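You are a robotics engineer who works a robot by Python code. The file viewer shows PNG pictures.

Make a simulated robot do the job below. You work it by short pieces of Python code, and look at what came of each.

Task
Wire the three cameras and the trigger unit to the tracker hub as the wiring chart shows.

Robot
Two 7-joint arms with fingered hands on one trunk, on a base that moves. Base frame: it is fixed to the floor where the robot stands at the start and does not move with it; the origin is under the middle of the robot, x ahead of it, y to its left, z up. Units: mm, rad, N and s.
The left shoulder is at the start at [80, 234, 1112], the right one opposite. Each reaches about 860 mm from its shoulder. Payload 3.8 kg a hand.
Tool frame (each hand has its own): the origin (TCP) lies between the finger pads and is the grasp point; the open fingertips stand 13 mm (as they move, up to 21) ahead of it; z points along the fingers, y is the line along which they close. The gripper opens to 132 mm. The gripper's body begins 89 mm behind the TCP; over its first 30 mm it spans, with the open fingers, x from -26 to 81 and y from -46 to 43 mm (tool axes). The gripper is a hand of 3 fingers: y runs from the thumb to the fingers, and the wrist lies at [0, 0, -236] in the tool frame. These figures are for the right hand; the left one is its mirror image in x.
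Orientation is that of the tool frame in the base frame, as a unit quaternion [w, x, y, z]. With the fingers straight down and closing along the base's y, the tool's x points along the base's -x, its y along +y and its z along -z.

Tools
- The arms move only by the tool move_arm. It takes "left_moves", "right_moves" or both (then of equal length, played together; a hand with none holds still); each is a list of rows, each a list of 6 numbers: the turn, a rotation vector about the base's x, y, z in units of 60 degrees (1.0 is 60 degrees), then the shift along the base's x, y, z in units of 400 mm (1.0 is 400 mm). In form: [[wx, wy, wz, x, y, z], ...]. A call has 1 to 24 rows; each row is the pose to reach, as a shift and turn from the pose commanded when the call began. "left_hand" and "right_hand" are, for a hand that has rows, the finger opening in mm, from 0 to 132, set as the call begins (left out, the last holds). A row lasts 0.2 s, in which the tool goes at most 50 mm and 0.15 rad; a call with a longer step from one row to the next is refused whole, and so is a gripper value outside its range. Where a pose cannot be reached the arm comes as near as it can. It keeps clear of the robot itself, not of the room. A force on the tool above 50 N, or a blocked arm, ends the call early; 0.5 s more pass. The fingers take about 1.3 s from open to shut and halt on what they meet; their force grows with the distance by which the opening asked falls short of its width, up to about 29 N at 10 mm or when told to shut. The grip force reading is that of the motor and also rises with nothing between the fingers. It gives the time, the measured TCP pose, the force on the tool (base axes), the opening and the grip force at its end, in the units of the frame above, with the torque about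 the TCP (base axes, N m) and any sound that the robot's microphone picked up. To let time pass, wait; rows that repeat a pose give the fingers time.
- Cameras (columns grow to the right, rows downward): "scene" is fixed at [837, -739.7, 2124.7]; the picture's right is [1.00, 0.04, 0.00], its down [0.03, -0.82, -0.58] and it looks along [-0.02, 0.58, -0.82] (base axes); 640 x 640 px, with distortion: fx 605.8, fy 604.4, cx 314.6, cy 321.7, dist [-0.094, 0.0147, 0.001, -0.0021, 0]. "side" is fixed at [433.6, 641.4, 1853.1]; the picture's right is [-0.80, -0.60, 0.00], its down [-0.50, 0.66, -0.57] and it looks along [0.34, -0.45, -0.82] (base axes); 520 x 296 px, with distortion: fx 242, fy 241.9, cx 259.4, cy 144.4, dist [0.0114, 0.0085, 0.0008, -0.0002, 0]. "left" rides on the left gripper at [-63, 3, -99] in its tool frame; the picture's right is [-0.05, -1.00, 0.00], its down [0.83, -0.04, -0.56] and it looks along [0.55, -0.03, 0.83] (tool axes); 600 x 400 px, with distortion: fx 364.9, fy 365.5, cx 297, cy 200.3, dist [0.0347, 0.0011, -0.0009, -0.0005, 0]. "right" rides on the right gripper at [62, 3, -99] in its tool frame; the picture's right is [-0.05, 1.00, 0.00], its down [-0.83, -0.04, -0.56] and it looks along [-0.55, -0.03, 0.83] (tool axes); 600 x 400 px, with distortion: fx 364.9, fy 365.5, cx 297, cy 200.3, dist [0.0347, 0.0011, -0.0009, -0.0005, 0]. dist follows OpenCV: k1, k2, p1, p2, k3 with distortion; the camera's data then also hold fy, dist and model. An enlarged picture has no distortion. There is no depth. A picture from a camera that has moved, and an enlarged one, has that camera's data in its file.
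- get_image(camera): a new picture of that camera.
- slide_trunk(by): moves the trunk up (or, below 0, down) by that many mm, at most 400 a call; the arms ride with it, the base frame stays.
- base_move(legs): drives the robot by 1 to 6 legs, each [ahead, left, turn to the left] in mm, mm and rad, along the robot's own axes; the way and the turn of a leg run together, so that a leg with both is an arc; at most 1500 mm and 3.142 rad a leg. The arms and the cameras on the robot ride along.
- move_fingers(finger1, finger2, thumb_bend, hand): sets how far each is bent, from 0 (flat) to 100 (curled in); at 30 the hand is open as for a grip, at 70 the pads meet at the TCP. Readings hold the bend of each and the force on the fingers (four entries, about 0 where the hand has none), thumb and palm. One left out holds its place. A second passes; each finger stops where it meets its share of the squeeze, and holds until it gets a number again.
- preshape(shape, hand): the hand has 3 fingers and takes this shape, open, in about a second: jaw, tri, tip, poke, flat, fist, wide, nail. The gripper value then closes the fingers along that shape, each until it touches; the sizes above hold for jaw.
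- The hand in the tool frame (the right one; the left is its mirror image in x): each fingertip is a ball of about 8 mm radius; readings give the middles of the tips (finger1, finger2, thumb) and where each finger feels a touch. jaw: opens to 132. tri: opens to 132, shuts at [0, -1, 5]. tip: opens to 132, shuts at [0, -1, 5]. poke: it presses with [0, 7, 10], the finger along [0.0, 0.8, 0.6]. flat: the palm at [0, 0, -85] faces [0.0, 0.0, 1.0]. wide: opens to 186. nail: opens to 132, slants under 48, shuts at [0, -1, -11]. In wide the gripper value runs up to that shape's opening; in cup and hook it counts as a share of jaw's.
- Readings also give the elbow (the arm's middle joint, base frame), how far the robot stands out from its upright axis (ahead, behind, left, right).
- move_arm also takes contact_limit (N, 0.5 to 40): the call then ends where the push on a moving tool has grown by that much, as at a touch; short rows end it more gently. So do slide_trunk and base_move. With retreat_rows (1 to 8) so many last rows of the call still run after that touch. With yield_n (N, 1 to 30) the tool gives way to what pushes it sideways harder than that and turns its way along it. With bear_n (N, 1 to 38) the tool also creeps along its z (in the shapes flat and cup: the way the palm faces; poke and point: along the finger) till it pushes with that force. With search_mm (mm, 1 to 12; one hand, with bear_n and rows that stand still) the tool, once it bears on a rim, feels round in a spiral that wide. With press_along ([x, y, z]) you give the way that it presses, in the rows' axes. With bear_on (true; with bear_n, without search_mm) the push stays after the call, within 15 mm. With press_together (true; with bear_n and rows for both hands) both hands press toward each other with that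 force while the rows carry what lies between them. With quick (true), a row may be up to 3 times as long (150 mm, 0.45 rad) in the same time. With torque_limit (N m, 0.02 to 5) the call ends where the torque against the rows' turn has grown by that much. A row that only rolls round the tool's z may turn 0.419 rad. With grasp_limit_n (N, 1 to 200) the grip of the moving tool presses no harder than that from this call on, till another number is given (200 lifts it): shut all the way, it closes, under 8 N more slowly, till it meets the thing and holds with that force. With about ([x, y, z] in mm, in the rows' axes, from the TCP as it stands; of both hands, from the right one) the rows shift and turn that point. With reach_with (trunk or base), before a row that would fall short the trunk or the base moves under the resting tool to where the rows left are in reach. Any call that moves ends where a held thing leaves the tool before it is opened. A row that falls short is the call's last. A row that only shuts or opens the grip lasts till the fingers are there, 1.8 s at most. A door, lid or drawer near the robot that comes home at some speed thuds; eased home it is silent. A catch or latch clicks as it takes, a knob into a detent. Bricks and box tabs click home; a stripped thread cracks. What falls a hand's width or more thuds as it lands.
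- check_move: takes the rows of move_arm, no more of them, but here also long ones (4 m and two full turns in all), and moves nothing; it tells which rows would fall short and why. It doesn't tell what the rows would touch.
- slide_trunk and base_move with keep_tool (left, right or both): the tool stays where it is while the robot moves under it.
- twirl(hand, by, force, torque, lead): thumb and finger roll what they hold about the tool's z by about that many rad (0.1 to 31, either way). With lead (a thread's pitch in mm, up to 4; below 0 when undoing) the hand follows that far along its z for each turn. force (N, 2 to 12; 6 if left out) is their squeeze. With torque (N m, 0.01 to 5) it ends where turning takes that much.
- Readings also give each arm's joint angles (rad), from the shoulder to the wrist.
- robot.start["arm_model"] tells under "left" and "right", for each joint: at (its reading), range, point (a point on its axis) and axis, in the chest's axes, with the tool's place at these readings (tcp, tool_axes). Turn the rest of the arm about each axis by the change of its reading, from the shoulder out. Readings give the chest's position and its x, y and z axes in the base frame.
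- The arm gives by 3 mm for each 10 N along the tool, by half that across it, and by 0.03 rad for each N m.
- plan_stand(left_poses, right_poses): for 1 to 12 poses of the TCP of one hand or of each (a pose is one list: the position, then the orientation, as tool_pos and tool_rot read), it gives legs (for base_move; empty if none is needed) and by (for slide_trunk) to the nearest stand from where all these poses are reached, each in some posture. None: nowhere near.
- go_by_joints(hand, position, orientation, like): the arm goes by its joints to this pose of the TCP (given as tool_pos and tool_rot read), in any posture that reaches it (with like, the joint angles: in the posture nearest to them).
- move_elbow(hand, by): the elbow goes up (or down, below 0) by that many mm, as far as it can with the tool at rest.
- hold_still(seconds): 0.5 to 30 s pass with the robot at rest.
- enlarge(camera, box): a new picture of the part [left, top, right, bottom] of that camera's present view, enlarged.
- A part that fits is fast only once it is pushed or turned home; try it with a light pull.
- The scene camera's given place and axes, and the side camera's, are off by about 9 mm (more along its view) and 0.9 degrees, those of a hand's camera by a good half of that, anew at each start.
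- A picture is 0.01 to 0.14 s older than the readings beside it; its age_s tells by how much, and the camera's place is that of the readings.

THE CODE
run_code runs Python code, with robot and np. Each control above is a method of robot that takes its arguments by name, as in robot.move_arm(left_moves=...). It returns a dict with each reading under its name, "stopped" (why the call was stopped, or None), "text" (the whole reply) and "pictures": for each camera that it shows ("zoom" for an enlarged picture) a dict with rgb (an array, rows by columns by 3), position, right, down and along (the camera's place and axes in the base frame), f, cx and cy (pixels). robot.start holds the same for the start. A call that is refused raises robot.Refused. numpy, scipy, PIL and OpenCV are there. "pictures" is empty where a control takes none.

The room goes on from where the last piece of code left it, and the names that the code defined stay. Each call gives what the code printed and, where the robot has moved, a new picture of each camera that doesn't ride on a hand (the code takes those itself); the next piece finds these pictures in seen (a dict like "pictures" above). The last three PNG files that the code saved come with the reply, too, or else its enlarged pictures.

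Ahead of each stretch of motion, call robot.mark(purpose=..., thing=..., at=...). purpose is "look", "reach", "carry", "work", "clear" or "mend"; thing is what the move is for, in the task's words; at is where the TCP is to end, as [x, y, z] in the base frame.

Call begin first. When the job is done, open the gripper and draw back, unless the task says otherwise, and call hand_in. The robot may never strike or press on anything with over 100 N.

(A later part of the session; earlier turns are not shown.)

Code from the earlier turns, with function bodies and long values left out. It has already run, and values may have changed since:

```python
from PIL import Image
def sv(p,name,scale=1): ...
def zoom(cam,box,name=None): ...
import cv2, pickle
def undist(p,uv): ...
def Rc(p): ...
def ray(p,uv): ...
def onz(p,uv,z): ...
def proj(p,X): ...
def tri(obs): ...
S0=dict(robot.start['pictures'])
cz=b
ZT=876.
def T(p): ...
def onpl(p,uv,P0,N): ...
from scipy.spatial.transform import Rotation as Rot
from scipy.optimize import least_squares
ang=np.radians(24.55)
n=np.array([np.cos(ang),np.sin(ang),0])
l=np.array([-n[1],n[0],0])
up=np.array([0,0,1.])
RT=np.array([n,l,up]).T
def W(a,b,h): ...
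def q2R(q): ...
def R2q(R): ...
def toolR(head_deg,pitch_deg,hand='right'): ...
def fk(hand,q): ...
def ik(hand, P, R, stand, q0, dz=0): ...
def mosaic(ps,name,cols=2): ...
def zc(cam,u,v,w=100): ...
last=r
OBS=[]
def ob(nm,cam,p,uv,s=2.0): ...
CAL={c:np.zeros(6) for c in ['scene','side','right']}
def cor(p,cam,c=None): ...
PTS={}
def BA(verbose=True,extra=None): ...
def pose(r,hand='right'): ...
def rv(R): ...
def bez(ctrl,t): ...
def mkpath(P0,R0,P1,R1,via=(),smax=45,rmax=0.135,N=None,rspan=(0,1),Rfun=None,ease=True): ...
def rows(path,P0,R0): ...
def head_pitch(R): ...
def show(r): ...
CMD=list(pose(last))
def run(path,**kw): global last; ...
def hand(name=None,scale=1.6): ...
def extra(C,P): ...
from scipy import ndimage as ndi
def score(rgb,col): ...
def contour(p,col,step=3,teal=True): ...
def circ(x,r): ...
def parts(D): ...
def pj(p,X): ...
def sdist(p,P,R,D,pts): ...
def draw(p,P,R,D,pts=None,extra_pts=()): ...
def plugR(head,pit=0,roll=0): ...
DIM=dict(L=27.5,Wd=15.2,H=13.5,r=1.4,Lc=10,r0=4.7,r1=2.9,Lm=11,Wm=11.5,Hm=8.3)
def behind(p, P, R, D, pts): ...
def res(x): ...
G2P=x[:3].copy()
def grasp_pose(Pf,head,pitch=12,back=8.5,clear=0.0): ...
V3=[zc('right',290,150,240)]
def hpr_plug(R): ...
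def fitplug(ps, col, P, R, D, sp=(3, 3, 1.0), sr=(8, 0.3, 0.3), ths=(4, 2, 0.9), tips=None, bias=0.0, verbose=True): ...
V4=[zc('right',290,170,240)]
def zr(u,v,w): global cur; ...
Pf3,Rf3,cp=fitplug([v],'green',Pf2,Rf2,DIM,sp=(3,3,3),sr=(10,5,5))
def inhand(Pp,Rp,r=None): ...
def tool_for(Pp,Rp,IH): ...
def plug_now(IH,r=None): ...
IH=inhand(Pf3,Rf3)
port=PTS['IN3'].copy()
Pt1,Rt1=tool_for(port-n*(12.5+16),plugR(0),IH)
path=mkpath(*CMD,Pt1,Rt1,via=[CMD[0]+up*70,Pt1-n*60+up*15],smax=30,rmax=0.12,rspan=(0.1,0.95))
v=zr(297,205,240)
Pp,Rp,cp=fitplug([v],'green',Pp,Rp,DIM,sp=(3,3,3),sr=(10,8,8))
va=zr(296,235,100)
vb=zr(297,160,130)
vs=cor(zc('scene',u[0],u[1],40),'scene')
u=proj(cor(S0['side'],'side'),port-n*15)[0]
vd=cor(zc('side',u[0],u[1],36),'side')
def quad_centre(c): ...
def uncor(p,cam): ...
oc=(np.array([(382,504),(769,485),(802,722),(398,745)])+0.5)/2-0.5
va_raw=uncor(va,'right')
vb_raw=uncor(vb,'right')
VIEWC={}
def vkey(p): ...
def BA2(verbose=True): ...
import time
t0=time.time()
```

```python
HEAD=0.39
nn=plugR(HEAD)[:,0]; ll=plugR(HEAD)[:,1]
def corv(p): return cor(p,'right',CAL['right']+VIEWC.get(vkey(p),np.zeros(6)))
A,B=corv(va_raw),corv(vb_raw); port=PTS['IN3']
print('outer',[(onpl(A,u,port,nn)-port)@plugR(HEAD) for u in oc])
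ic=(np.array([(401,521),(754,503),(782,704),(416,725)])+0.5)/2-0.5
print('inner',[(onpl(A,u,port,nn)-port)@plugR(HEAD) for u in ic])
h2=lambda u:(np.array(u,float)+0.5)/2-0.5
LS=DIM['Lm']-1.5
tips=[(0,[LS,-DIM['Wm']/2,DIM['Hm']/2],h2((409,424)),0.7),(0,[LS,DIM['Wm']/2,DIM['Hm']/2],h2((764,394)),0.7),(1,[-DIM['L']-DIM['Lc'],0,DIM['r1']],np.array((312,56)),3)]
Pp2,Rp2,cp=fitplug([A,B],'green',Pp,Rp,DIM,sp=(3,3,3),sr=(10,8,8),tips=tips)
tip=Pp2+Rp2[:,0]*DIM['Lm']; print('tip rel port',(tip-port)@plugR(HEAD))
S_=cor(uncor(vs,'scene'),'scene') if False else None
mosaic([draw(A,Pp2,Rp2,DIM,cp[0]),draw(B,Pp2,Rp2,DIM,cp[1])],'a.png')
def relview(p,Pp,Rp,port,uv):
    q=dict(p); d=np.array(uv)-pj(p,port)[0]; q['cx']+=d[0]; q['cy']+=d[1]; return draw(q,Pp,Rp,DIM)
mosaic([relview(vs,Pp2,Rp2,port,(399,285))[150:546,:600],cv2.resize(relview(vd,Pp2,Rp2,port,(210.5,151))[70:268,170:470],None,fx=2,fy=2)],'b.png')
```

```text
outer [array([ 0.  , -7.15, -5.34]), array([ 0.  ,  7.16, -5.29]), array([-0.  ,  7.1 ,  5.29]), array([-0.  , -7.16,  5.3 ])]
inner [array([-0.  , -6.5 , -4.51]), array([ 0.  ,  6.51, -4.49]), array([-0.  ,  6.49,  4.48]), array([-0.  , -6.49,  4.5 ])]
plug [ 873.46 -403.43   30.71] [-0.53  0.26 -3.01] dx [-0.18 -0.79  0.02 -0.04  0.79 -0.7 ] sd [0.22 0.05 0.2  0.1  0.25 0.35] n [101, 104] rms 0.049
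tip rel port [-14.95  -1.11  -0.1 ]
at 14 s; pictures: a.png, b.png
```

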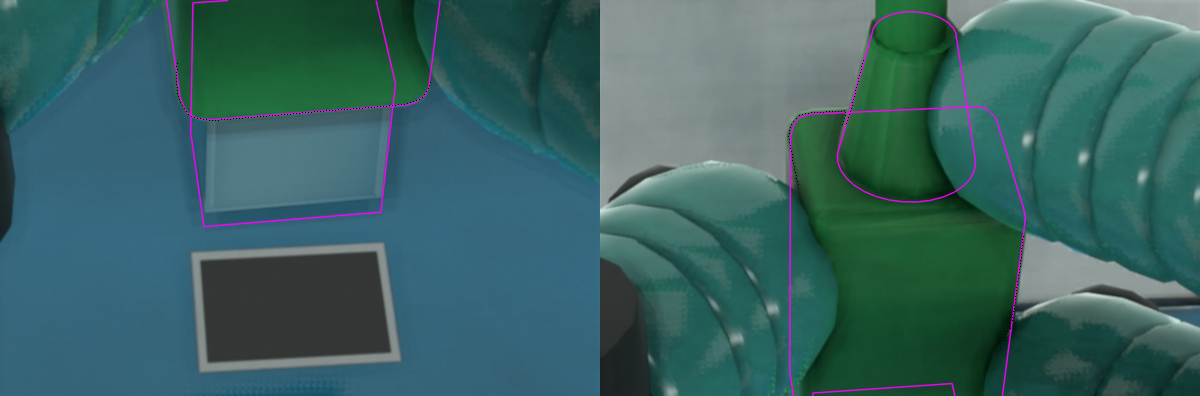

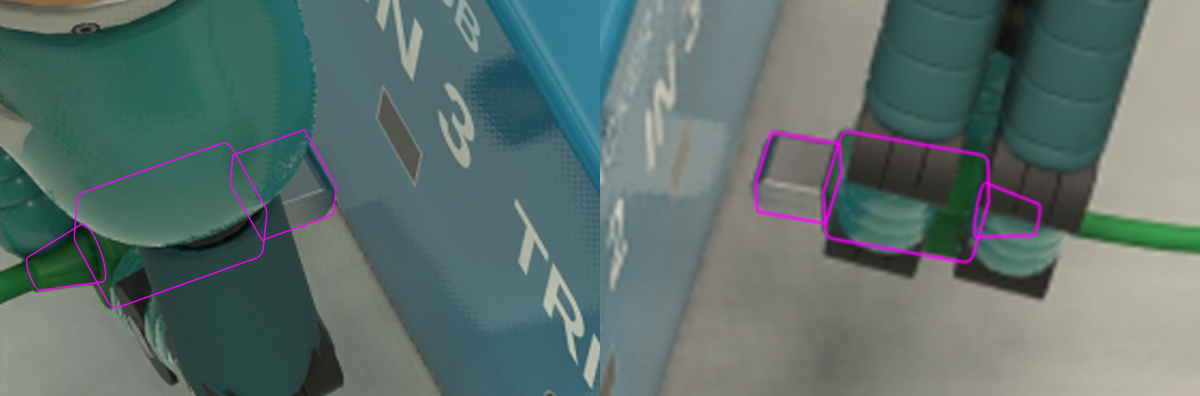

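```python
def step_to(Pp,Rp,Pdes,Rdes):
    # commanded pose that takes the plug from (Pp,Rp) to (Pdes,Rdes)
    Pt,_=pose(last); dR=Rdes@Rp.T
    return CMD[0]+(dR@(Pt-Pp)+Pdes-Pt), dR@CMD[1]
def find_port(p,guess,Wp=14.3,Hp=10.6,hide=None):
    # fit the bright rim's middle line; returns the port's place on the face plane
    g=ndi.gaussian_filter(np.asarray(p['rgb'],float).min(2),1.0)
    w,h=(Wp-0.65)/2,(Hp-0.8)/2; t=np.linspace(-1,1,15)
    rim=np.r_[np.c_[t*w,np.full(15,h)],np.c_[t*w,np.full(15,-h)],np.c_[np.full(15,w),t*h],np.c_[np.full(15,-w),t*h]]
    ins=rim*np.array([(w-0.9)/w,(h-1.0)/h]); outs=rim*np.array([(w+0.9)/w,(h+1.0)/h])
    def val(Q,d):
        uv=pj(p,guess+np.outer(Q[:,0]+d[0],ll)+np.outer(Q[:,1]+d[1],up)); return ndi.map_coordinates(g,[uv[:,1],uv[:,0]],order=1,mode='nearest')
    def sc(d):
        c=val(rim,d); return np.clip(np.minimum(c-val(ins,d),c-val(outs,d)),0,None).mean()
    best=max(((sc((a,b)),a,b) for a in np.arange(-5,5.1,.25) for b in np.arange(-4,4.1,.25)))
    best=max(((sc((a,b)),a,b) for a in best[1]+np.arange(-.3,.31,.05) for b in best[2]+np.arange(-.3,.31,.05)))
    return guess+best[1]*ll+best[2]*up,best
print(find_port(A,port)[1])
robot.mark(purpose='work',thing='green lead plug into IN 3',at=[float(v) for v in tool_for(port,plugR(HEAD),inhand(Pp2,Rp2))[0]])
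IH=inhand(Pp2,Rp2)
P1,R1=step_to(Pp2,Rp2,port-nn*(DIM['Lm']+3.5),plugR(HEAD))
r=run(mkpath(*CMD,P1,R1,N=3)+[(P1,R1)])
A=zr(296,228,110); B=zr(297,160,130)
Pp,Rp=plug_now(IH); Pp,Rp,cp=fitplug([A,B],'green',Pp,Rp,DIM,sp=(1,1,1),sr=(2,1,1.5))
pt,b=find_port(A,port); print(b,'tip rel port',(Pp+Rp[:,0]*DIM['Lm']-pt)@plugR(HEAD))
mosaic([draw(A,Pp,Rp,DIM,cp[0],extra_pts=[pt]),draw(B,Pp,Rp,DIM,cp[1])],'a.png')
```

```text
(np.float64(83.66003891177421), np.float64(-0.050000000000000044), np.float64(-5.551115123125783e-17))
t 15.7 stop None | T [ 862.18 -405.7    38.7 ] hpr [ 5.85 11.98  8.12] F [-0.69  0.42 -0.4 ] M [ 0.   -0.01  0.02] w 9.7 gf 11.5
   tips [[11.6, 12.2, 5.3], [-11.0, 15.1, 5.8], [-0.5, -11.5, 3.3]] ff [5.8, 4.9, 0.1, 0.0, 10.6, 0.1] q [1.81, 1.429, -1.358, 1.368, 1.836, -1.288, -1.333] elb [ 528. -514.  279.]
   right_touch [[9.0, 8.0, 7.2], [-11.3, 8.9, 6.7], [-0.1, -5.8, 4.2]]
plug [ 883.11 -402.67   31.22] [0.47 0.04 0.03] dx [-0.36  0.14  0.76 -0.01 -0.3  -0.24] sd [0.31 0.09 0.22 0.3  0.8  0.62] n [88, 103] rms 0.103
(np.float64(63.12906241581531), np.float64(0.5499999999999999), np.float64(-0.35000000000000003)) tip rel port [-5.3  -0.75  0.72]
at 16 s; pictures: scene, side, a.png
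```

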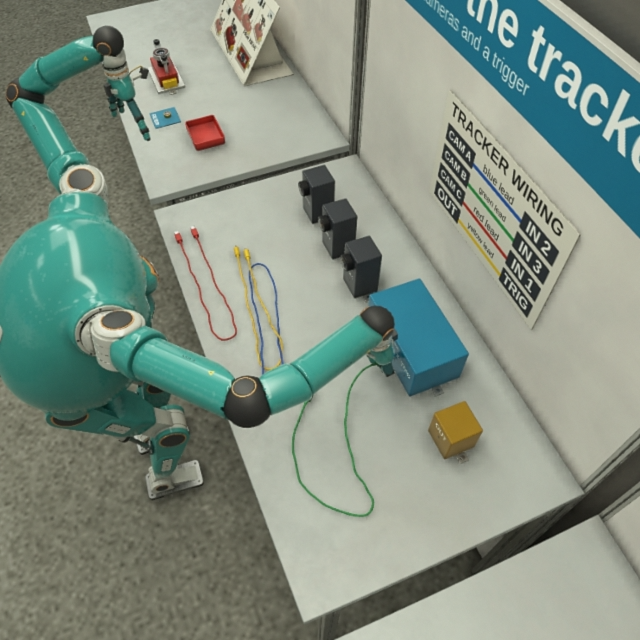

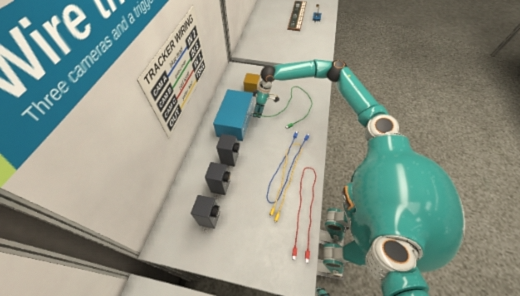

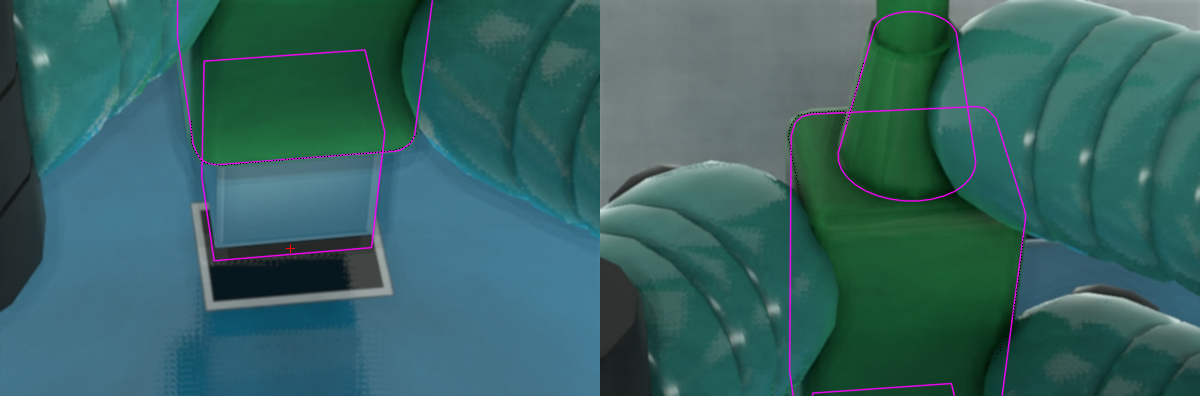

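```python
base=CMD[0]+ll*0.75-up*0.3
path=[(base+nn*s,CMD[1]) for s in (2,5,8,11,14,17,19.5,22)]
r=run(path,contact_limit=10)
print([x for x in r['text'].split('\n') if not x.startswith(('left','right','chest','trunk','stands','robot'))])
A=zr(296,228,110); B=zr(297,160,130)
Pp,Rp=plug_now(IH); Pp,Rp,cp=fitplug([A,B],'green',Pp,Rp,DIM,sp=(2,1,1),sr=(3,3,3))
print('front rel port',(Pp-port)@plugR(HEAD))
u=proj(cor(S0['side'],'side'),port-n*15)[0]; vd=cor(zc('side',u[0],u[1],30),'side')
mosaic([draw(A,Pp,Rp,DIM,cp[0]),draw(B,Pp,Rp,DIM,cp[1]),A,vd],'a.png')
```

```text
t 17.8 stop stopped in row 8 (right hand): the force on the tool changed by as much as was asked; the commanded pose now lies on the row's line, as far along as the tool got | T [ 875.54 -405.1    40.  ] hpr [ 6.03 11.59  7.97] F [-2.02  0.15 -0.5 ] M [-0.02  0.01  0.01] w 9.7 gf 11.1
   tips [[11.6, 12.2, 5.3], [-11.0, 15.1, 5.8], [-0.5, -11.5, 3.3]] ff [6.7, 4.6, 0.1, 0.0, 10.6, 0.0] q [1.813, 1.375, -1.349, 1.279, 1.834, -1.316, -1.368] elb [ 538. -505.  275.]
   right_touch [[9.3, 7.8, 7.3], [-10.4, 10.1, 7.0], [-0.6, -6.0, 4.9]]
['time: 17.8', "stopped in row 8 (right hand): the force on the tool changed by as much as was asked; the commanded pose now lies on the row's line, as far along as the tool got"]
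plug [ 897.39 -402.23   32.86] [-0.04  0.06 -1.82] dx [ 0.62 -0.08  1.25 -0.75 -0.68 -1.89] sd [0.42 0.1  0.25 0.42 1.26 0.89] n [90, 98] rms 0.122
front rel port [-3.58  0.14  2.  ]
at 18 s; pictures: scene, side, a.png
```

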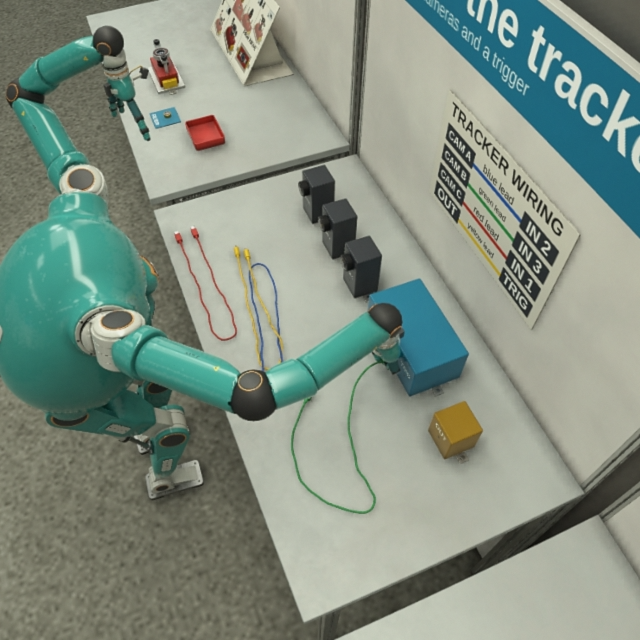

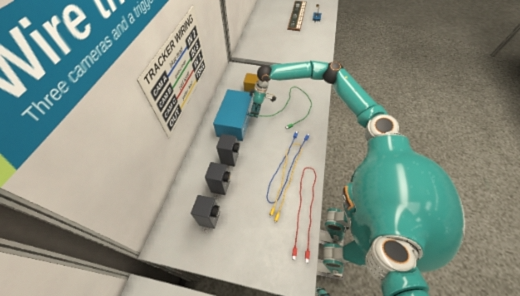

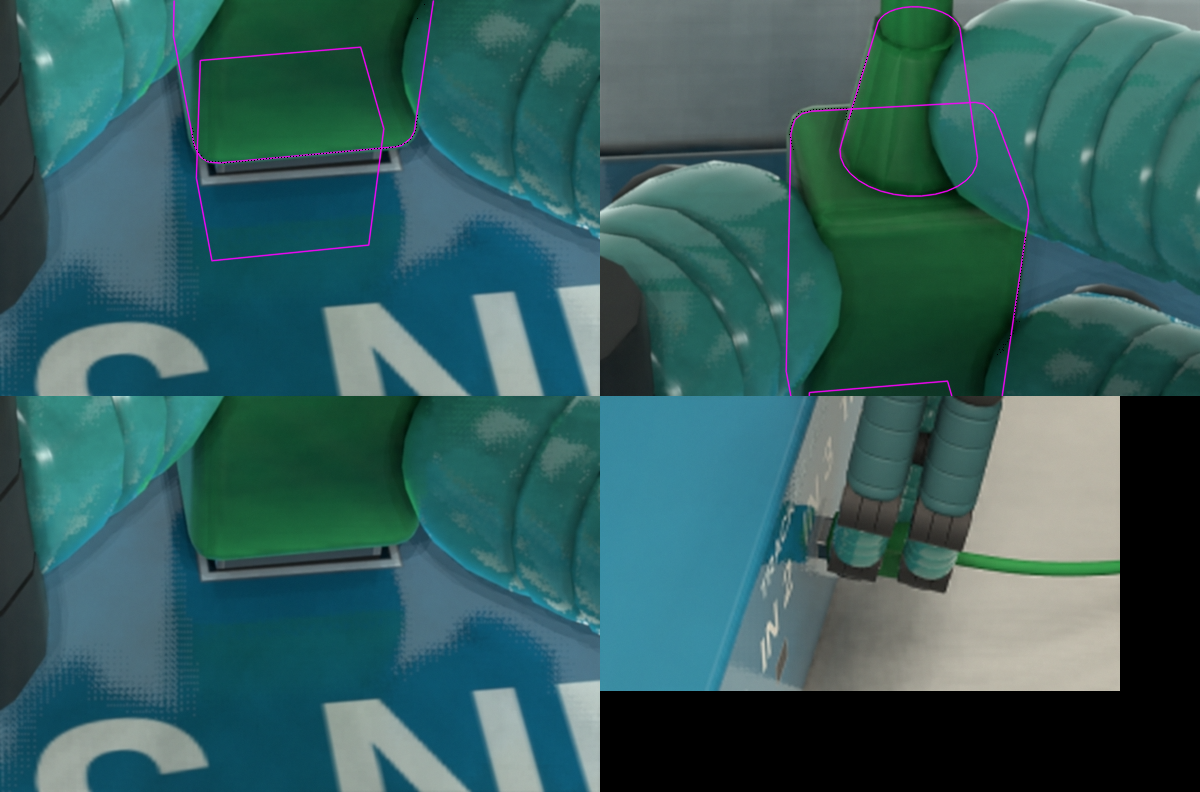

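```python
def extra_text(r): return [x for x in r['text'].split('\n') if not x.startswith(('left','right','chest','trunk','stands','robot','time'))]
path=[(CMD[0]+nn*s,CMD[1]) for s in (1,2.5,4,5.5,7,8.5,10)]
r=run(path,contact_limit=18,right_hand=0)
print(extra_text(r))
A=zr(296,228,110); B=zr(297,160,130)
Pp,Rp=plug_now(IH); Pp,Rp,cp=fitplug([A,B],'green',Pp,Rp,DIM,sp=(2,1,1),sr=(3,3,3))
print('front rel port',(Pp-port)@plugR(HEAD))
u=proj(cor(S0['side'],'side'),port-n*15)[0]; vd=cor(zc('side',u[0],u[1],30),'side')
mosaic([draw(A,Pp,Rp,DIM,cp[0]),draw(B,Pp,Rp,DIM,cp[1]),A,vd],'a.png')
```

```text
t 19.6 stop None | T [ 879.66 -406.65   39.7 ] hpr [ 6.26 11.52  8.09] F [-16.1   -0.34   2.5 ] M [0.09 0.06 0.13] w 10.3 gf 28.9
   tips [[11.6, 12.2, 5.3], [-13.0, 14.5, 4.8], [0.1, -10.1, 3.6]] ff [17.8, 12.7, 0.0, 0.0, 25.8, 0.0] q [1.812, 1.353, -1.344, 1.241, 1.833, -1.325, -1.388] elb [ 544. -504.  272.]
   right_touch [[7.7, 9.2, 6.9], [-10.8, 9.7, 7.8], [-0.1, -5.3, 4.5]]
   heard snap
['heard: snap']
plug [ 900.36 -401.97   31.65] [-0.2   0.77 -5.02] dx [-0.48  1.64  0.35 -1.15 -1.47 -5.2 ] sd [0.4  0.13 0.24 0.46 1.26 1.  ] n [81, 91] rms 0.212
front rel port [-0.61  0.37  0.79]
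at 20 s; pictures: scene, side, a.png
```

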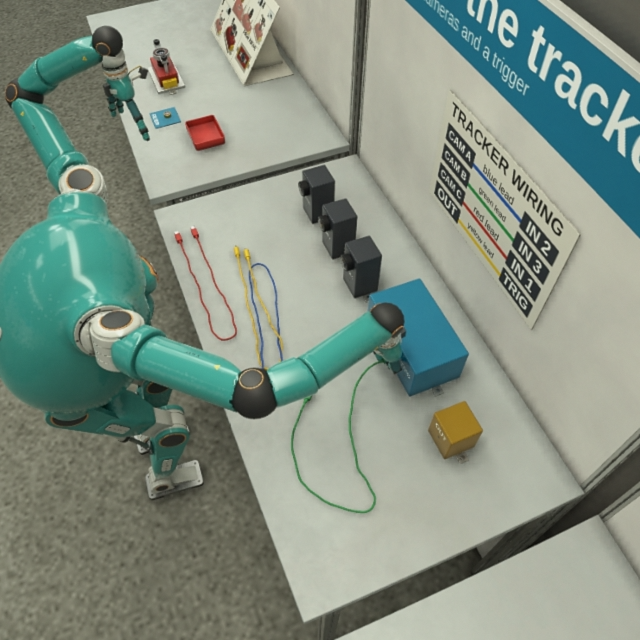

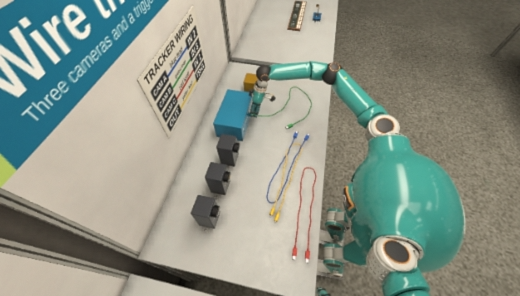

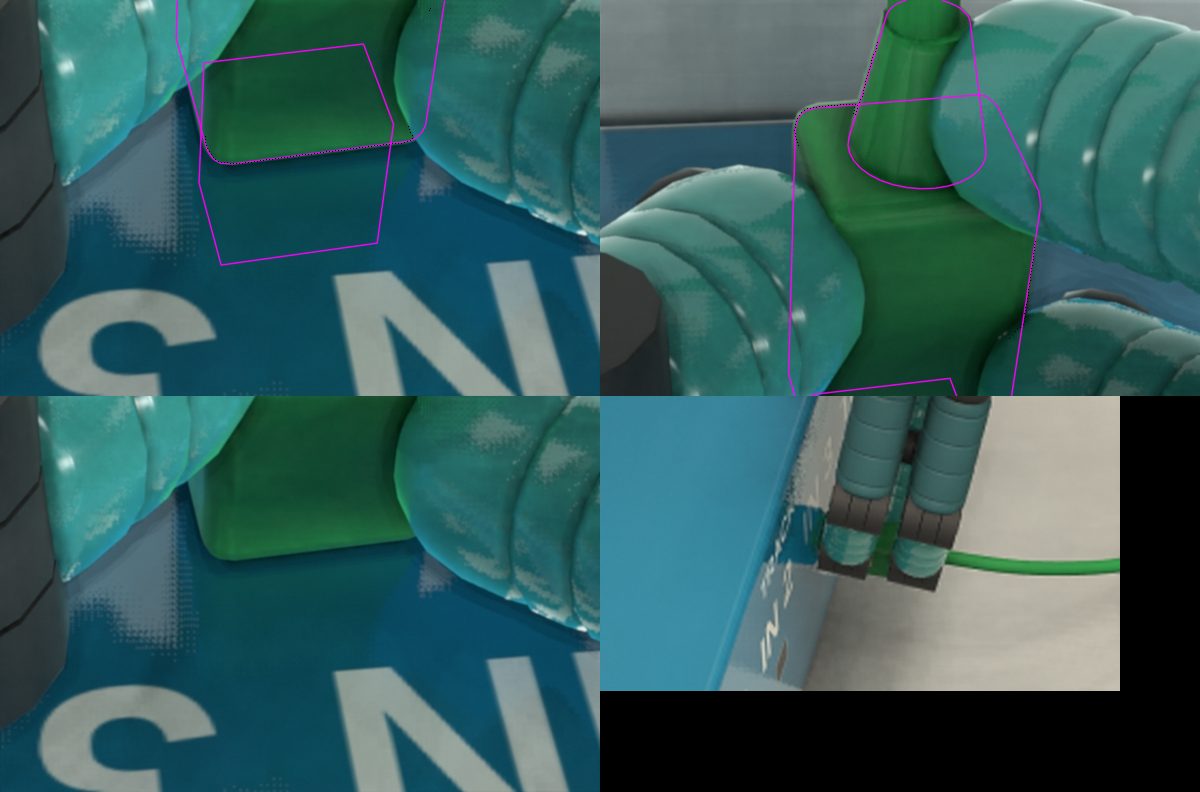

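```python
robot.mark(purpose='work',thing='light pull on green plug in IN 3',at=[float(v) for v in pose(last)[0]])
c0=CMD[0].copy()
r=run([(c0-nn*s,CMD[1]) for s in (3,5.5,7,7,7)])
print(extra_text(r), np.array(r['right_mean force'])@RT)
A=zr(296,228,110)
u=proj(cor(S0['side'],'side'),port-n*15)[0]; vd=cor(zc('side',u[0],u[1],30),'side')
mosaic([A,vd],'a.png')
```

```text
t 20.8 stop None | T [ 878.04 -405.14   40.5 ] hpr [ 6.08 12.21  8.04] F [ 1.47 -2.32  1.3 ] M [ 0.15 -0.1  -0.04] w 9.4 gf 28.9
   tips [[11.8, 10.6, 5.3], [-11.2, 10.8, 3.2], [0.1, -10.1, 3.6]] ff [11.9, 22.1, 0.1, 0.1, 22.8, 0.1] q [1.808, 1.374, -1.339, 1.278, 1.827, -1.306, -1.368] elb [ 538. -506.  273.]
   right_touch [[9.2, 8.1, 8.3], [-8.8, 8.7, 10.4], [0.1, -4.9, 3.8]]
[] [ 0.91 -1.24  1.43]
at 21 s; pictures: scene, side, a.png
```

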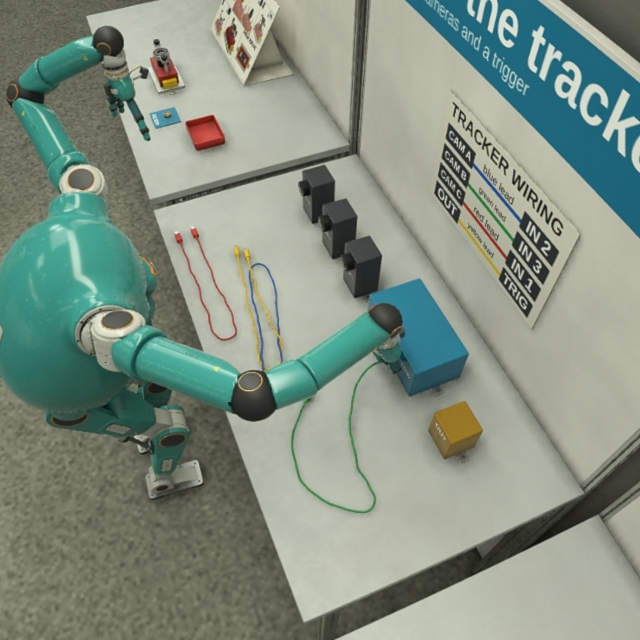

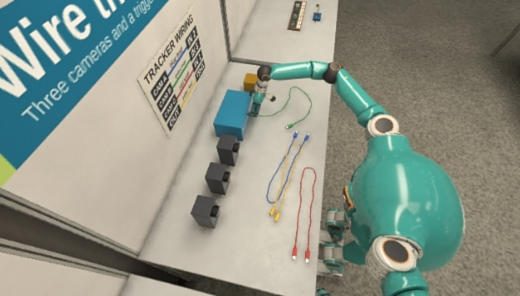

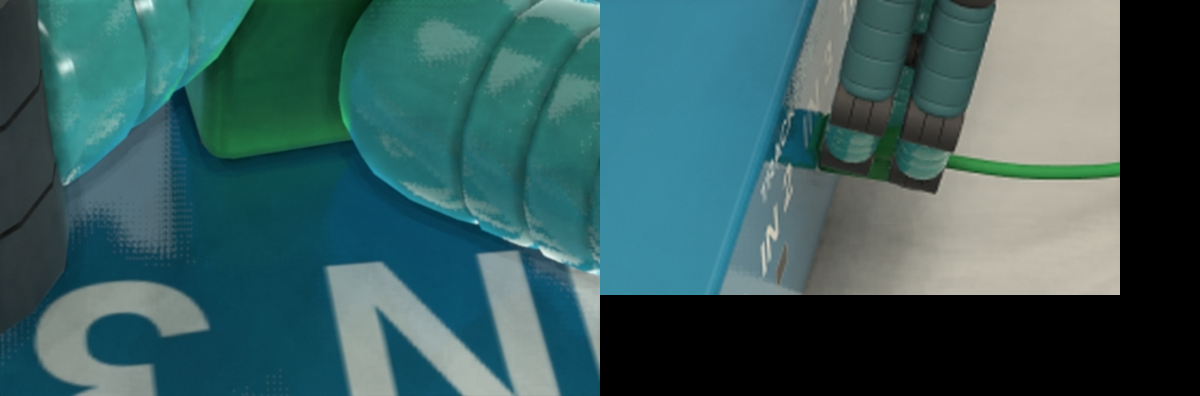

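```python
c0=CMD[0].copy()
r=run([(c0-nn*s,CMD[1]) for s in (1.3,1.3,1.3)])
print(extra_text(r), np.array(r['right_mean force'])@RT)
A=zr(296,228,110)
u=proj(cor(S0['side'],'side'),port-n*15)[0]; vd=cor(zc('side',u[0],u[1],30),'side')
mosaic([A,vd],'a.png')
# where green1 lies now
u=proj(cor(S0['side'],'side'),W(670,-450,-6))[0]; g1d=cor(zc('side',u[0],u[1],60),'side')
sv(g1d,'b.png',2)
```

```text
t 21.4 stop None | T [ 878.   -405.23   40.5 ] hpr [ 6.13 12.37  8.12] F [4.07 0.01 2.2 ] M [ 0.2  -0.11 -0.02] w 9.2 gf 28.6
   tips [[11.8, 10.6, 5.3], [-11.2, 10.8, 3.2], [0.1, -10.1, 3.6]] ff [11.9, 21.3, 0.0, 0.0, 21.9, 0.0] q [1.806, 1.377, -1.337, 1.279, 1.829, -1.304, -1.37] elb [ 540. -506.  270.]
   right_touch [[9.5, 7.6, 8.8], [-9.7, 9.4, 10.1], [-0.1, -4.2, 3.9]]
[] [ 3.57 -0.27  1.67]
at 21 s; pictures: scene, side, a.png, b.png
```

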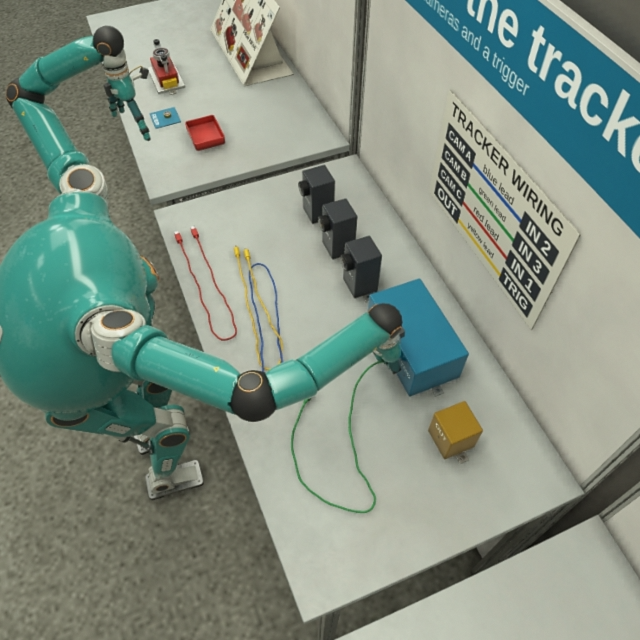

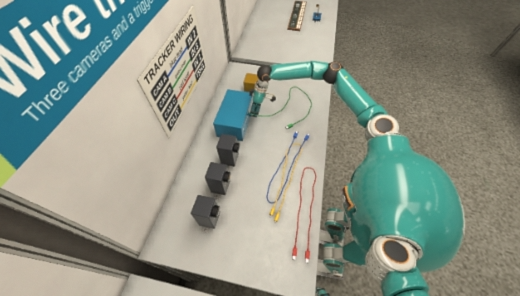

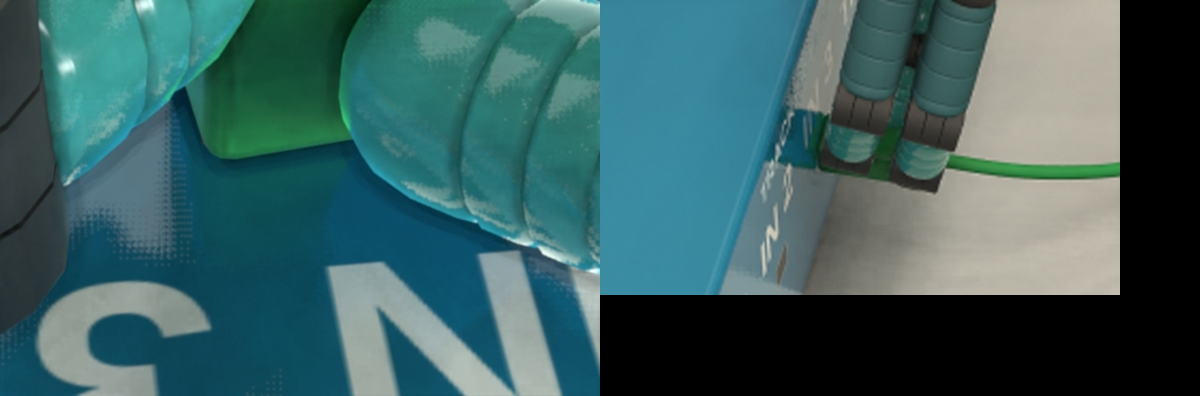

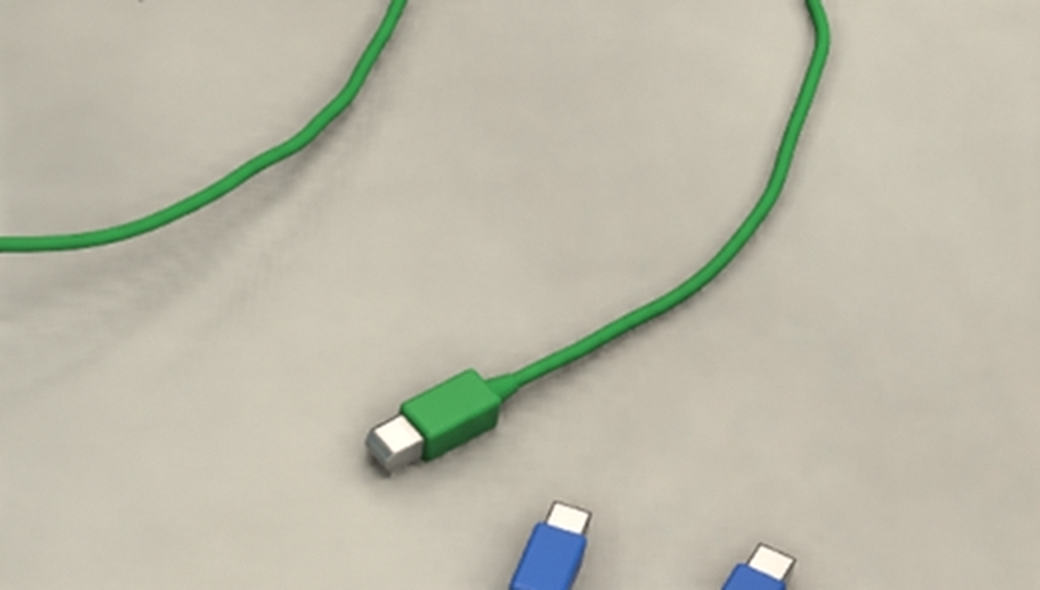

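```python
HP=-6.5  # height of a lying plug's axis
def locate(p,col,uv_front,uv_junc,D,**kw):
    a_=onz(p,uv_front,ZT+HP); b_=onz(p,uv_junc,ZT+HP); d=(a_-b_)@RT
    R=plugR(np.degrees(np.arctan2(d[1],d[0]))); P=b_+R[:,0]*(D['L']+D['Lc'])
    return fitplug([p],col,P,R,D,sp=(4,4,0.3),sr=(8,0.3,0.3),**kw)
Pf,Rf,cp=locate(g1d,'green',(380/2,452/2),(517/2,381/2),DIM)
Image.fromarray(draw(g1d,Pf,Rf,DIM,cp[0])).resize((1040,590)).save('a.png')
print(T(CMD[0]))
```

```text
plug [ 696.89 -390.66   -6.56] [44.73  0.14 -0.14] dx [ 1.29 -0.95 -0.06 -0.06 -0.14 -0.14] sd [0.29 0.27 0.31 0.6  0.34 0.34] n [35] rms 0.3
[ 877.24 -405.08   40.  ]
at 21 s; pictures: a.png
```

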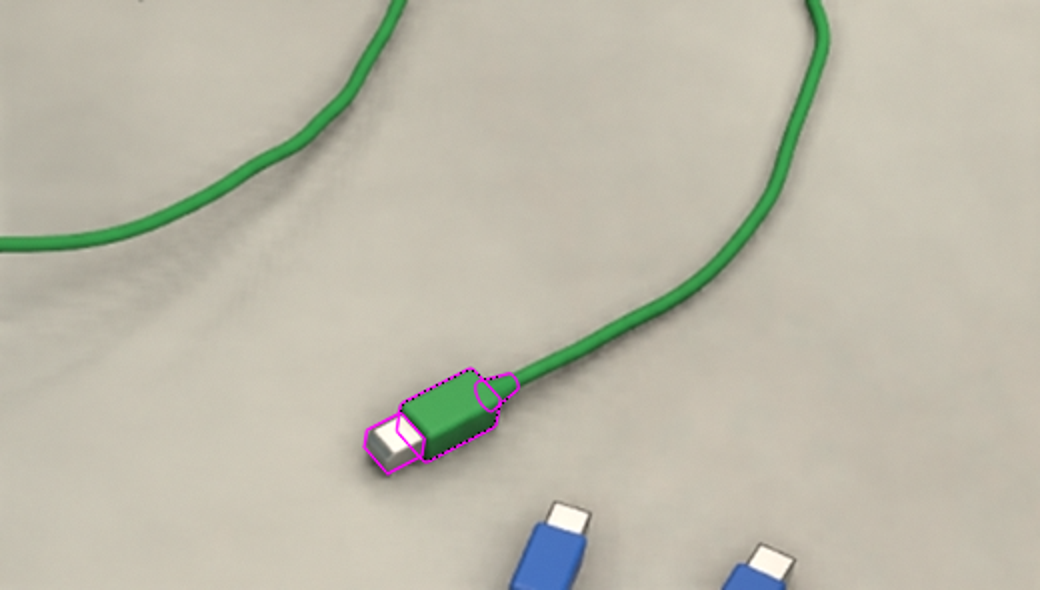

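```python
# camera in tool frame (as given), from the start readings
Pt0,Rt0=pose(robot.start); pc=robot.start['pictures']['right']
Uu,_,Vv=np.linalg.svd(Rc(pc)); CT_R=Rt0.T@(Uu@Vv); CT_p=Rt0.T@(pc['position']-Pt0); print(CT_p)
def tool_of(p,corrected=True):
    q=uncor(p,'right') if corrected else p
    Uu,_,Vv=np.linalg.svd(Rc(q)); R=(Uu@Vv)@CT_R.T; return q['position']-R@CT_p,R
print('V3 tool',T(tool_of(V3[0],False)[0]),'V4',T(tool_of(V4[0],False)[0]),'now',T(tool_of(A)[0]),T(pose(last)[0]))
czc=cor(cz,'scene')
for uv in [(186,213),(162,117),(226,306)]: print('lens',T(onpl(czc,uv,PTS['CC'],ll)))
def grasp_pose(Pf,head,pitch=10,back=8.0,roll=3.0,clear=0.0):
    h=ang+np.radians(head); f=np.array([np.cos(h),np.sin(h),0])
    R=Rot.from_rotvec(f*np.radians(roll)).as_matrix()@toolR(head,pitch); y=np.cross(up,f)
    P=np.array(Pf,float)-f*(back+(R@np.array([-12.2,0,5]))@f)-y*((R@np.array([0,-0.8,5]))@y+0.7)
    P[2]=ZT-6.9+clear-(R@np.array([12.2,18,5.4]))[2]   # rear ball centre at h=-6.9 when it touches
    return P,R
print('check',T(grasp_pose(G2P,73.5,12,8.5,0)[0]))
Pg,Rg=grasp_pose(Pf,hpr_plug(Rf)[0]); print(T(Pg))
robot.mark(purpose='clear',thing='green plug in IN 3',at=[float(v) for v in CMD[0]+up*40-n*20])
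r=run([(CMD[0]+nn*1.0,CMD[1])],right_hand=27)
robot.mark(purpose='reach',thing='green lead, second plug',at=[float(v) for v in Pg])
Ph=Pg+up*19
path=mkpath(*CMD,Ph,Rg,via=[CMD[0]+up*60-n*15,Ph+up*70],smax=40,rspan=(0.2,0.95))
r=run(path+[path[-1]])
def look_pick(col,Pf,Rf,D,name='a.png'):
    Pt,Rt=pose(last); cam=dict(position=Pt+Rt@CT_p,f=364.9,cx=297,cy=200.3); cam['right'],cam['down'],cam['along']=(Rt@CT_R).T
    u=pj(cor(cam,'right'),Pf-Rf[:,0]*14)[0]; v=zr(u[0],u[1],220)
    Pf,Rf,cp=fitplug([v],col,Pf,Rf,D,sp=(4,4,0.5),sr=(8,1,1),ths=(5,2.5,1.5,0.9))
    mosaic([draw(v,Pf,Rf,D,cp[0]),hand()],name)
    return Pf,Rf,v
Pf,Rf,v=look_pick('green',Pf,Rf,DIM)
print('tool by picture',T(tool_of(v)[0]),'cmd',T(CMD[0]))
```

```text
[  63.9    5.1 -100.6]
V3 tool [ 724.69 -474.28   10.81] V4 [ 721.96 -474.94    0.46] now [ 881.3  -406.29   39.14] [ 878.   -405.23   40.5 ]
lens [ 881.52 -144.72   99.57]
lens [ 874.72 -144.77  133.78]
lens [ 892.49 -144.65   63.21]
check [ 721.7  -477.65    0.92]
[ 682.17 -405.47   -0.42]
t 23.0 stop None | T [ 878.46 -404.23   38.7 ] hpr [ 6.09 12.32  8.01] F [0.27 0.1  0.2 ] M [-0.02  0.01 -0.01] w 27.8 gf 0.1
   tips [[12.2, 21.4, 5.7], [-12.5, 21.5, 5.2], [-0.3, -22.9, 3.9]] ff [0.1, 0.0, 0.0, 0.0, 0.0, 0.0] q [1.805, 1.374, -1.339, 1.279, 1.826, -1.302, -1.368] elb [ 541. -505.  272.]
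t 25.0 stop None | T [ 682.96 -405.74   17.5 ] hpr [44.6  10.53  2.93] F [-0.14  1.38 -0.4 ] M [0.01 0.   0.04] w 27.7 gf 0.1
   tips [[12.2, 21.4, 5.7], [-12.5, 21.5, 5.2], [-0.3, -22.9, 3.9]] ff [0.0, 0.1, 0.0, 0.0, 0.0, 0.0] q [1.606, 1.885, -1.283, 2.039, 1.876, -1.183, -1.845] elb [ 391. -568.  310.]
plug [ 696.03 -392.     -6.22] [45.27 -0.6   0.02] dx [-1.55 -0.35  0.35  0.54  0.73  0.16] sd [0.2  0.07 0.21 0.16 0.81 0.46] n [207] rms 0.107
tool by picture [ 685.36 -404.3    16.37] cmd [ 682.17 -405.47   18.58]
at 25 s; pictures: scene, side, a.png
```

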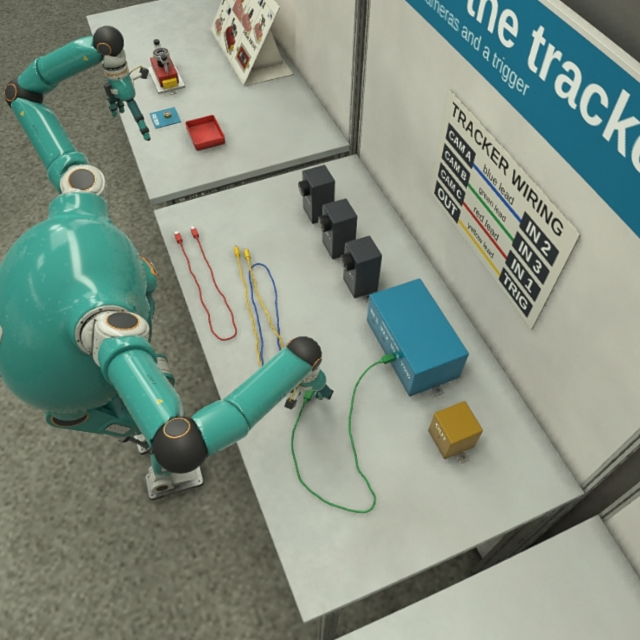

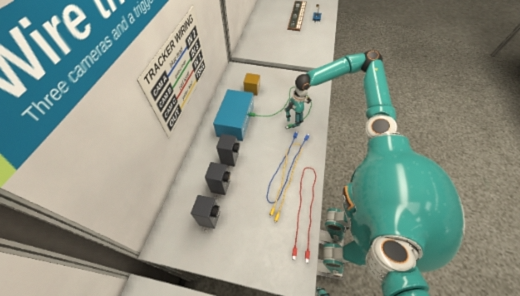

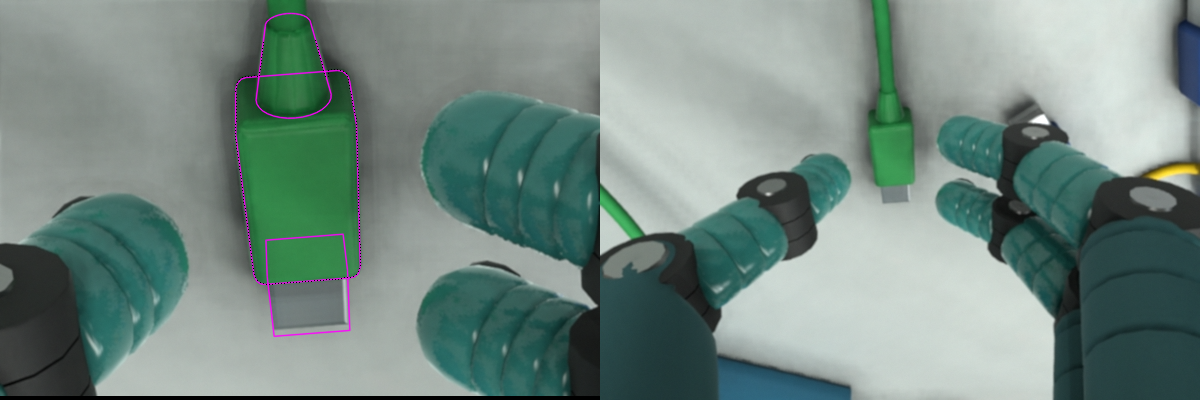

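```python
CT_p=np.array([62,3,-99.])
Pt,Rt=tool_of(cor(va_raw,'right')); Pq,Rq=tool_of(uncor(corv(va_raw),'right'),False)
print('prev grasp: front ball in plug frame',Rp2.T@(Pq+Rq@np.array([-11.6,15.1,5.5])-Pp2),'thumb',Rp2.T@(Pq+Rq@np.array([0,-11.5,3.5])-Pp2))
def descend(Pf,Rf,v,over=1.5,**kw):
    Pg,Rg=grasp_pose(Pf,hpr_plug(Rf)[0],**kw); Pt,Rt=tool_of(v)
    d=Pg-Pt; print('shift',d@RT)
    dxy=np.array([d[0],d[1],0]); z0=CMD[0][2]; dz=z0-Pg[2]
    path=[(CMD[0]+dxy*min(1,(i+1)/2)-up*z,Rg) for i,z in enumerate([dz*0.25,dz*0.5,dz-5,dz-2,dz,dz+over])]
    return run(path,contact_limit=2.5)
r=descend(Pf,Rf,v)
v=zr(290,170,240); Pf2,Rf2,cp=fitplug([v],'green',Pf,Rf,DIM,sp=(3,3,1),sr=(3,1,1)); Pt,Rt=tool_of(v)
tp=[Rf2.T@(Pt+Rt@np.array(t)-Pf2) for t in [(12,22,5.4),(-12,22,5.4),(0,-23,3.8)]]; print(tp)
mosaic([draw(v,Pf2,Rf2,DIM,cp[0])],'a.png',1)
```

```text
prev grasp: front ball in plug frame [-10.73  15.34   6.98] thumb [-19.97 -11.93   2.86]
shift [ -0.95  -2.57 -18.11]
t 26.9 stop stopped in row 6 (right hand): the force on the tool changed by as much as was asked; the commanded pose now lies on the row's line, as far along as the tool got | T [ 680.74 -408.91    0.4 ] hpr [45.17 10.64  2.82] F [-0.6   0.61  1.5 ] M [ 0.01 -0.04 -0.07] w 26.6 gf 0.1
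   tips [[12.2, 21.4, 5.7], [-12.5, 21.5, 5.2], [-0.2, -22.5, 3.8]] ff [0.0, 0.0, 0.0, 0.0, 1.7, 0.1] q [1.569, 1.88, -1.3, 2.035, 1.855, -1.136, -1.866] elb [ 397. -566.  306.]
   right_touch [None, None, [5.0, -25.7, 14.6]]
plug [ 695.81 -391.12   -6.37] [45.22 -1.45 -0.22] dx [ 0.47  0.78 -0.15 -0.05  0.85 -0.24] sd [0.23 0.07 0.2  0.17 0.69 0.45] n [200] rms 0.192
[array([-33.23,  21.52,  -0.42]), array([-9.76, 21.24,  4.56]), array([-21.86, -23.64,   1.25])]
at 27 s; pictures: scene, side, a.png
```

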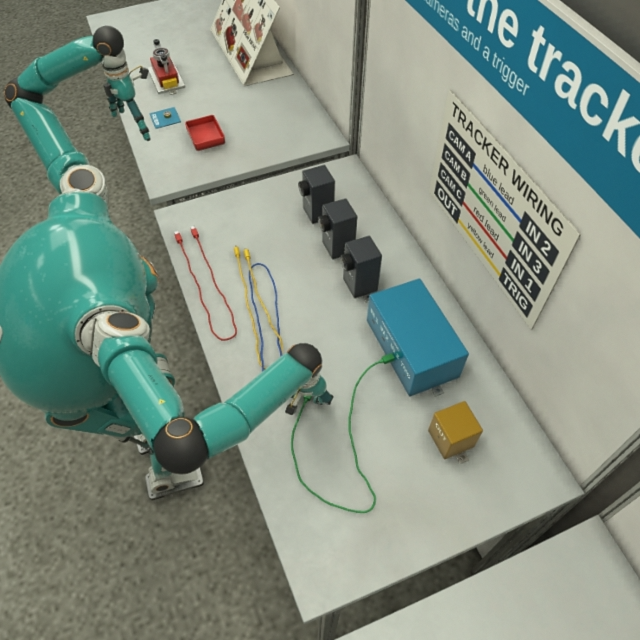

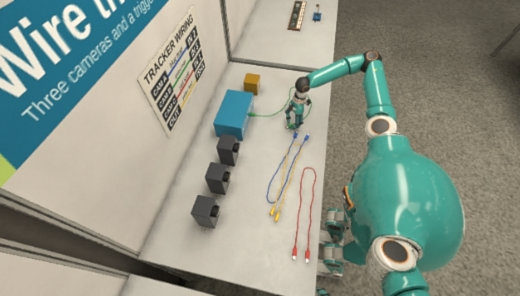

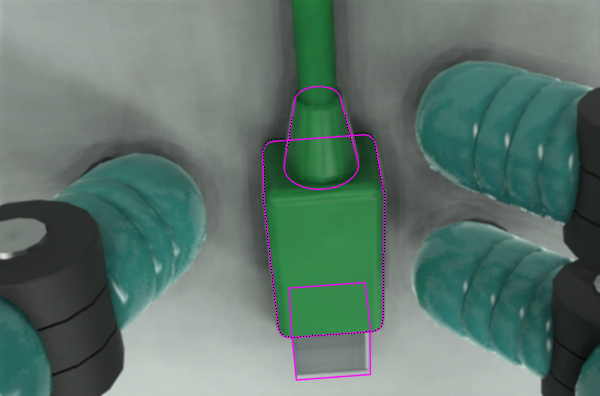

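```python
CMD[1]=Rg=grasp_pose(Pf,hpr_plug(Rf)[0])[1]
r=run([(CMD[0]+Rf2@np.array([2.0,1.2,0.3]),CMD[1])])
r=run([(CMD[0],CMD[1])],right_hand=5.5)
def look_held(col,Pp,Rp,D,sr=(10,6,8),sp=(3,3,3),tips=None,name='a.png',port=None):
    A=zr(296,228,120); B=zr(297,160,130)
    Pp,Rp,cp=fitplug([A,B],col,Pp,Rp,D,sp=sp,sr=sr,tips=tips)
    Pt,Rt=tool_of(A); IH=(Rt.T@(Pp-Pt),Rt.T@Rp)
    ex=[]
    if port is not None:
        pt,b=find_port(A,port); ex=[pt]; print('port match',np.round(b,2),'tip rel port',(Pp+Rp[:,0]*D['Lm']-pt)@plugR(HEAD))
    else: pt=None
    print('in hand',IH[0],'front ball',IH[1].T@(np.array([-12,15,5.4])-IH[0]))
    mosaic([draw(A,Pp,Rp,D,cp[0],extra_pts=ex),draw(B,Pp,Rp,D,cp[1]),A,B],name)
    return Pp,Rp,IH,pt,A,B
Pp,Rp,IH,_,A,B=look_held('green',Pf2,Rf2,DIM)
```

```text
t 27.4 stop None | T [ 681.09 -407.19    0.7 ] hpr [45.17 10.64  2.82] F [-0.01  0.22  0.2 ] M [0.   0.01 0.02] w 26.5 gf 0.1
   tips [[12.2, 21.4, 5.7], [-12.5, 21.5, 5.2], [0.5, -23.3, 4.4]] ff [0.0, 0.1, 0.0, 0.0, 0.6, 0.0] q [1.571, 1.873, -1.299, 2.039, 1.852, -1.14, -1.854] elb [ 395. -567.  306.]
   right_touch [None, None, [5.2, -24.6, 15.7]]
t 28.3 stop None | T [ 681.   -407.15    0.3 ] hpr [45.17 10.64  2.82] F [ 0.06 -0.36  0.6 ] M [ 0.02  0.01 -0.01] w 17.0 gf 29.4
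   tips [[12.0, 12.4, 3.3], [-12.1, 13.7, 3.8], [0.1, -10.8, 0.7]] ff [10.0, 12.3, 0.0, 0.1, 22.0, 0.0] q [1.571, 1.873, -1.299, 2.037, 1.854, -1.138, -1.855] elb [ 395. -567.  306.]
   right_touch [[8.8, 9.1, 5.0], [-11.5, 9.6, 3.9], [-0.7, -6.0, 2.0]]
plug [ 696.05 -393.     -4.37] [36.3   0.62 -3.95] dx [-1.23 -1.5   1.97 -8.93 -2.02 -3.5 ] sd [0.5  0.13 0.28 0.47 1.66 1.1 ] n [98, 97] rms 0.196
in hand [-18.89  -2.72   8.86] front ball [-10.02  15.97   4.26]
at 29 s; pictures: scene, side, a.png
```

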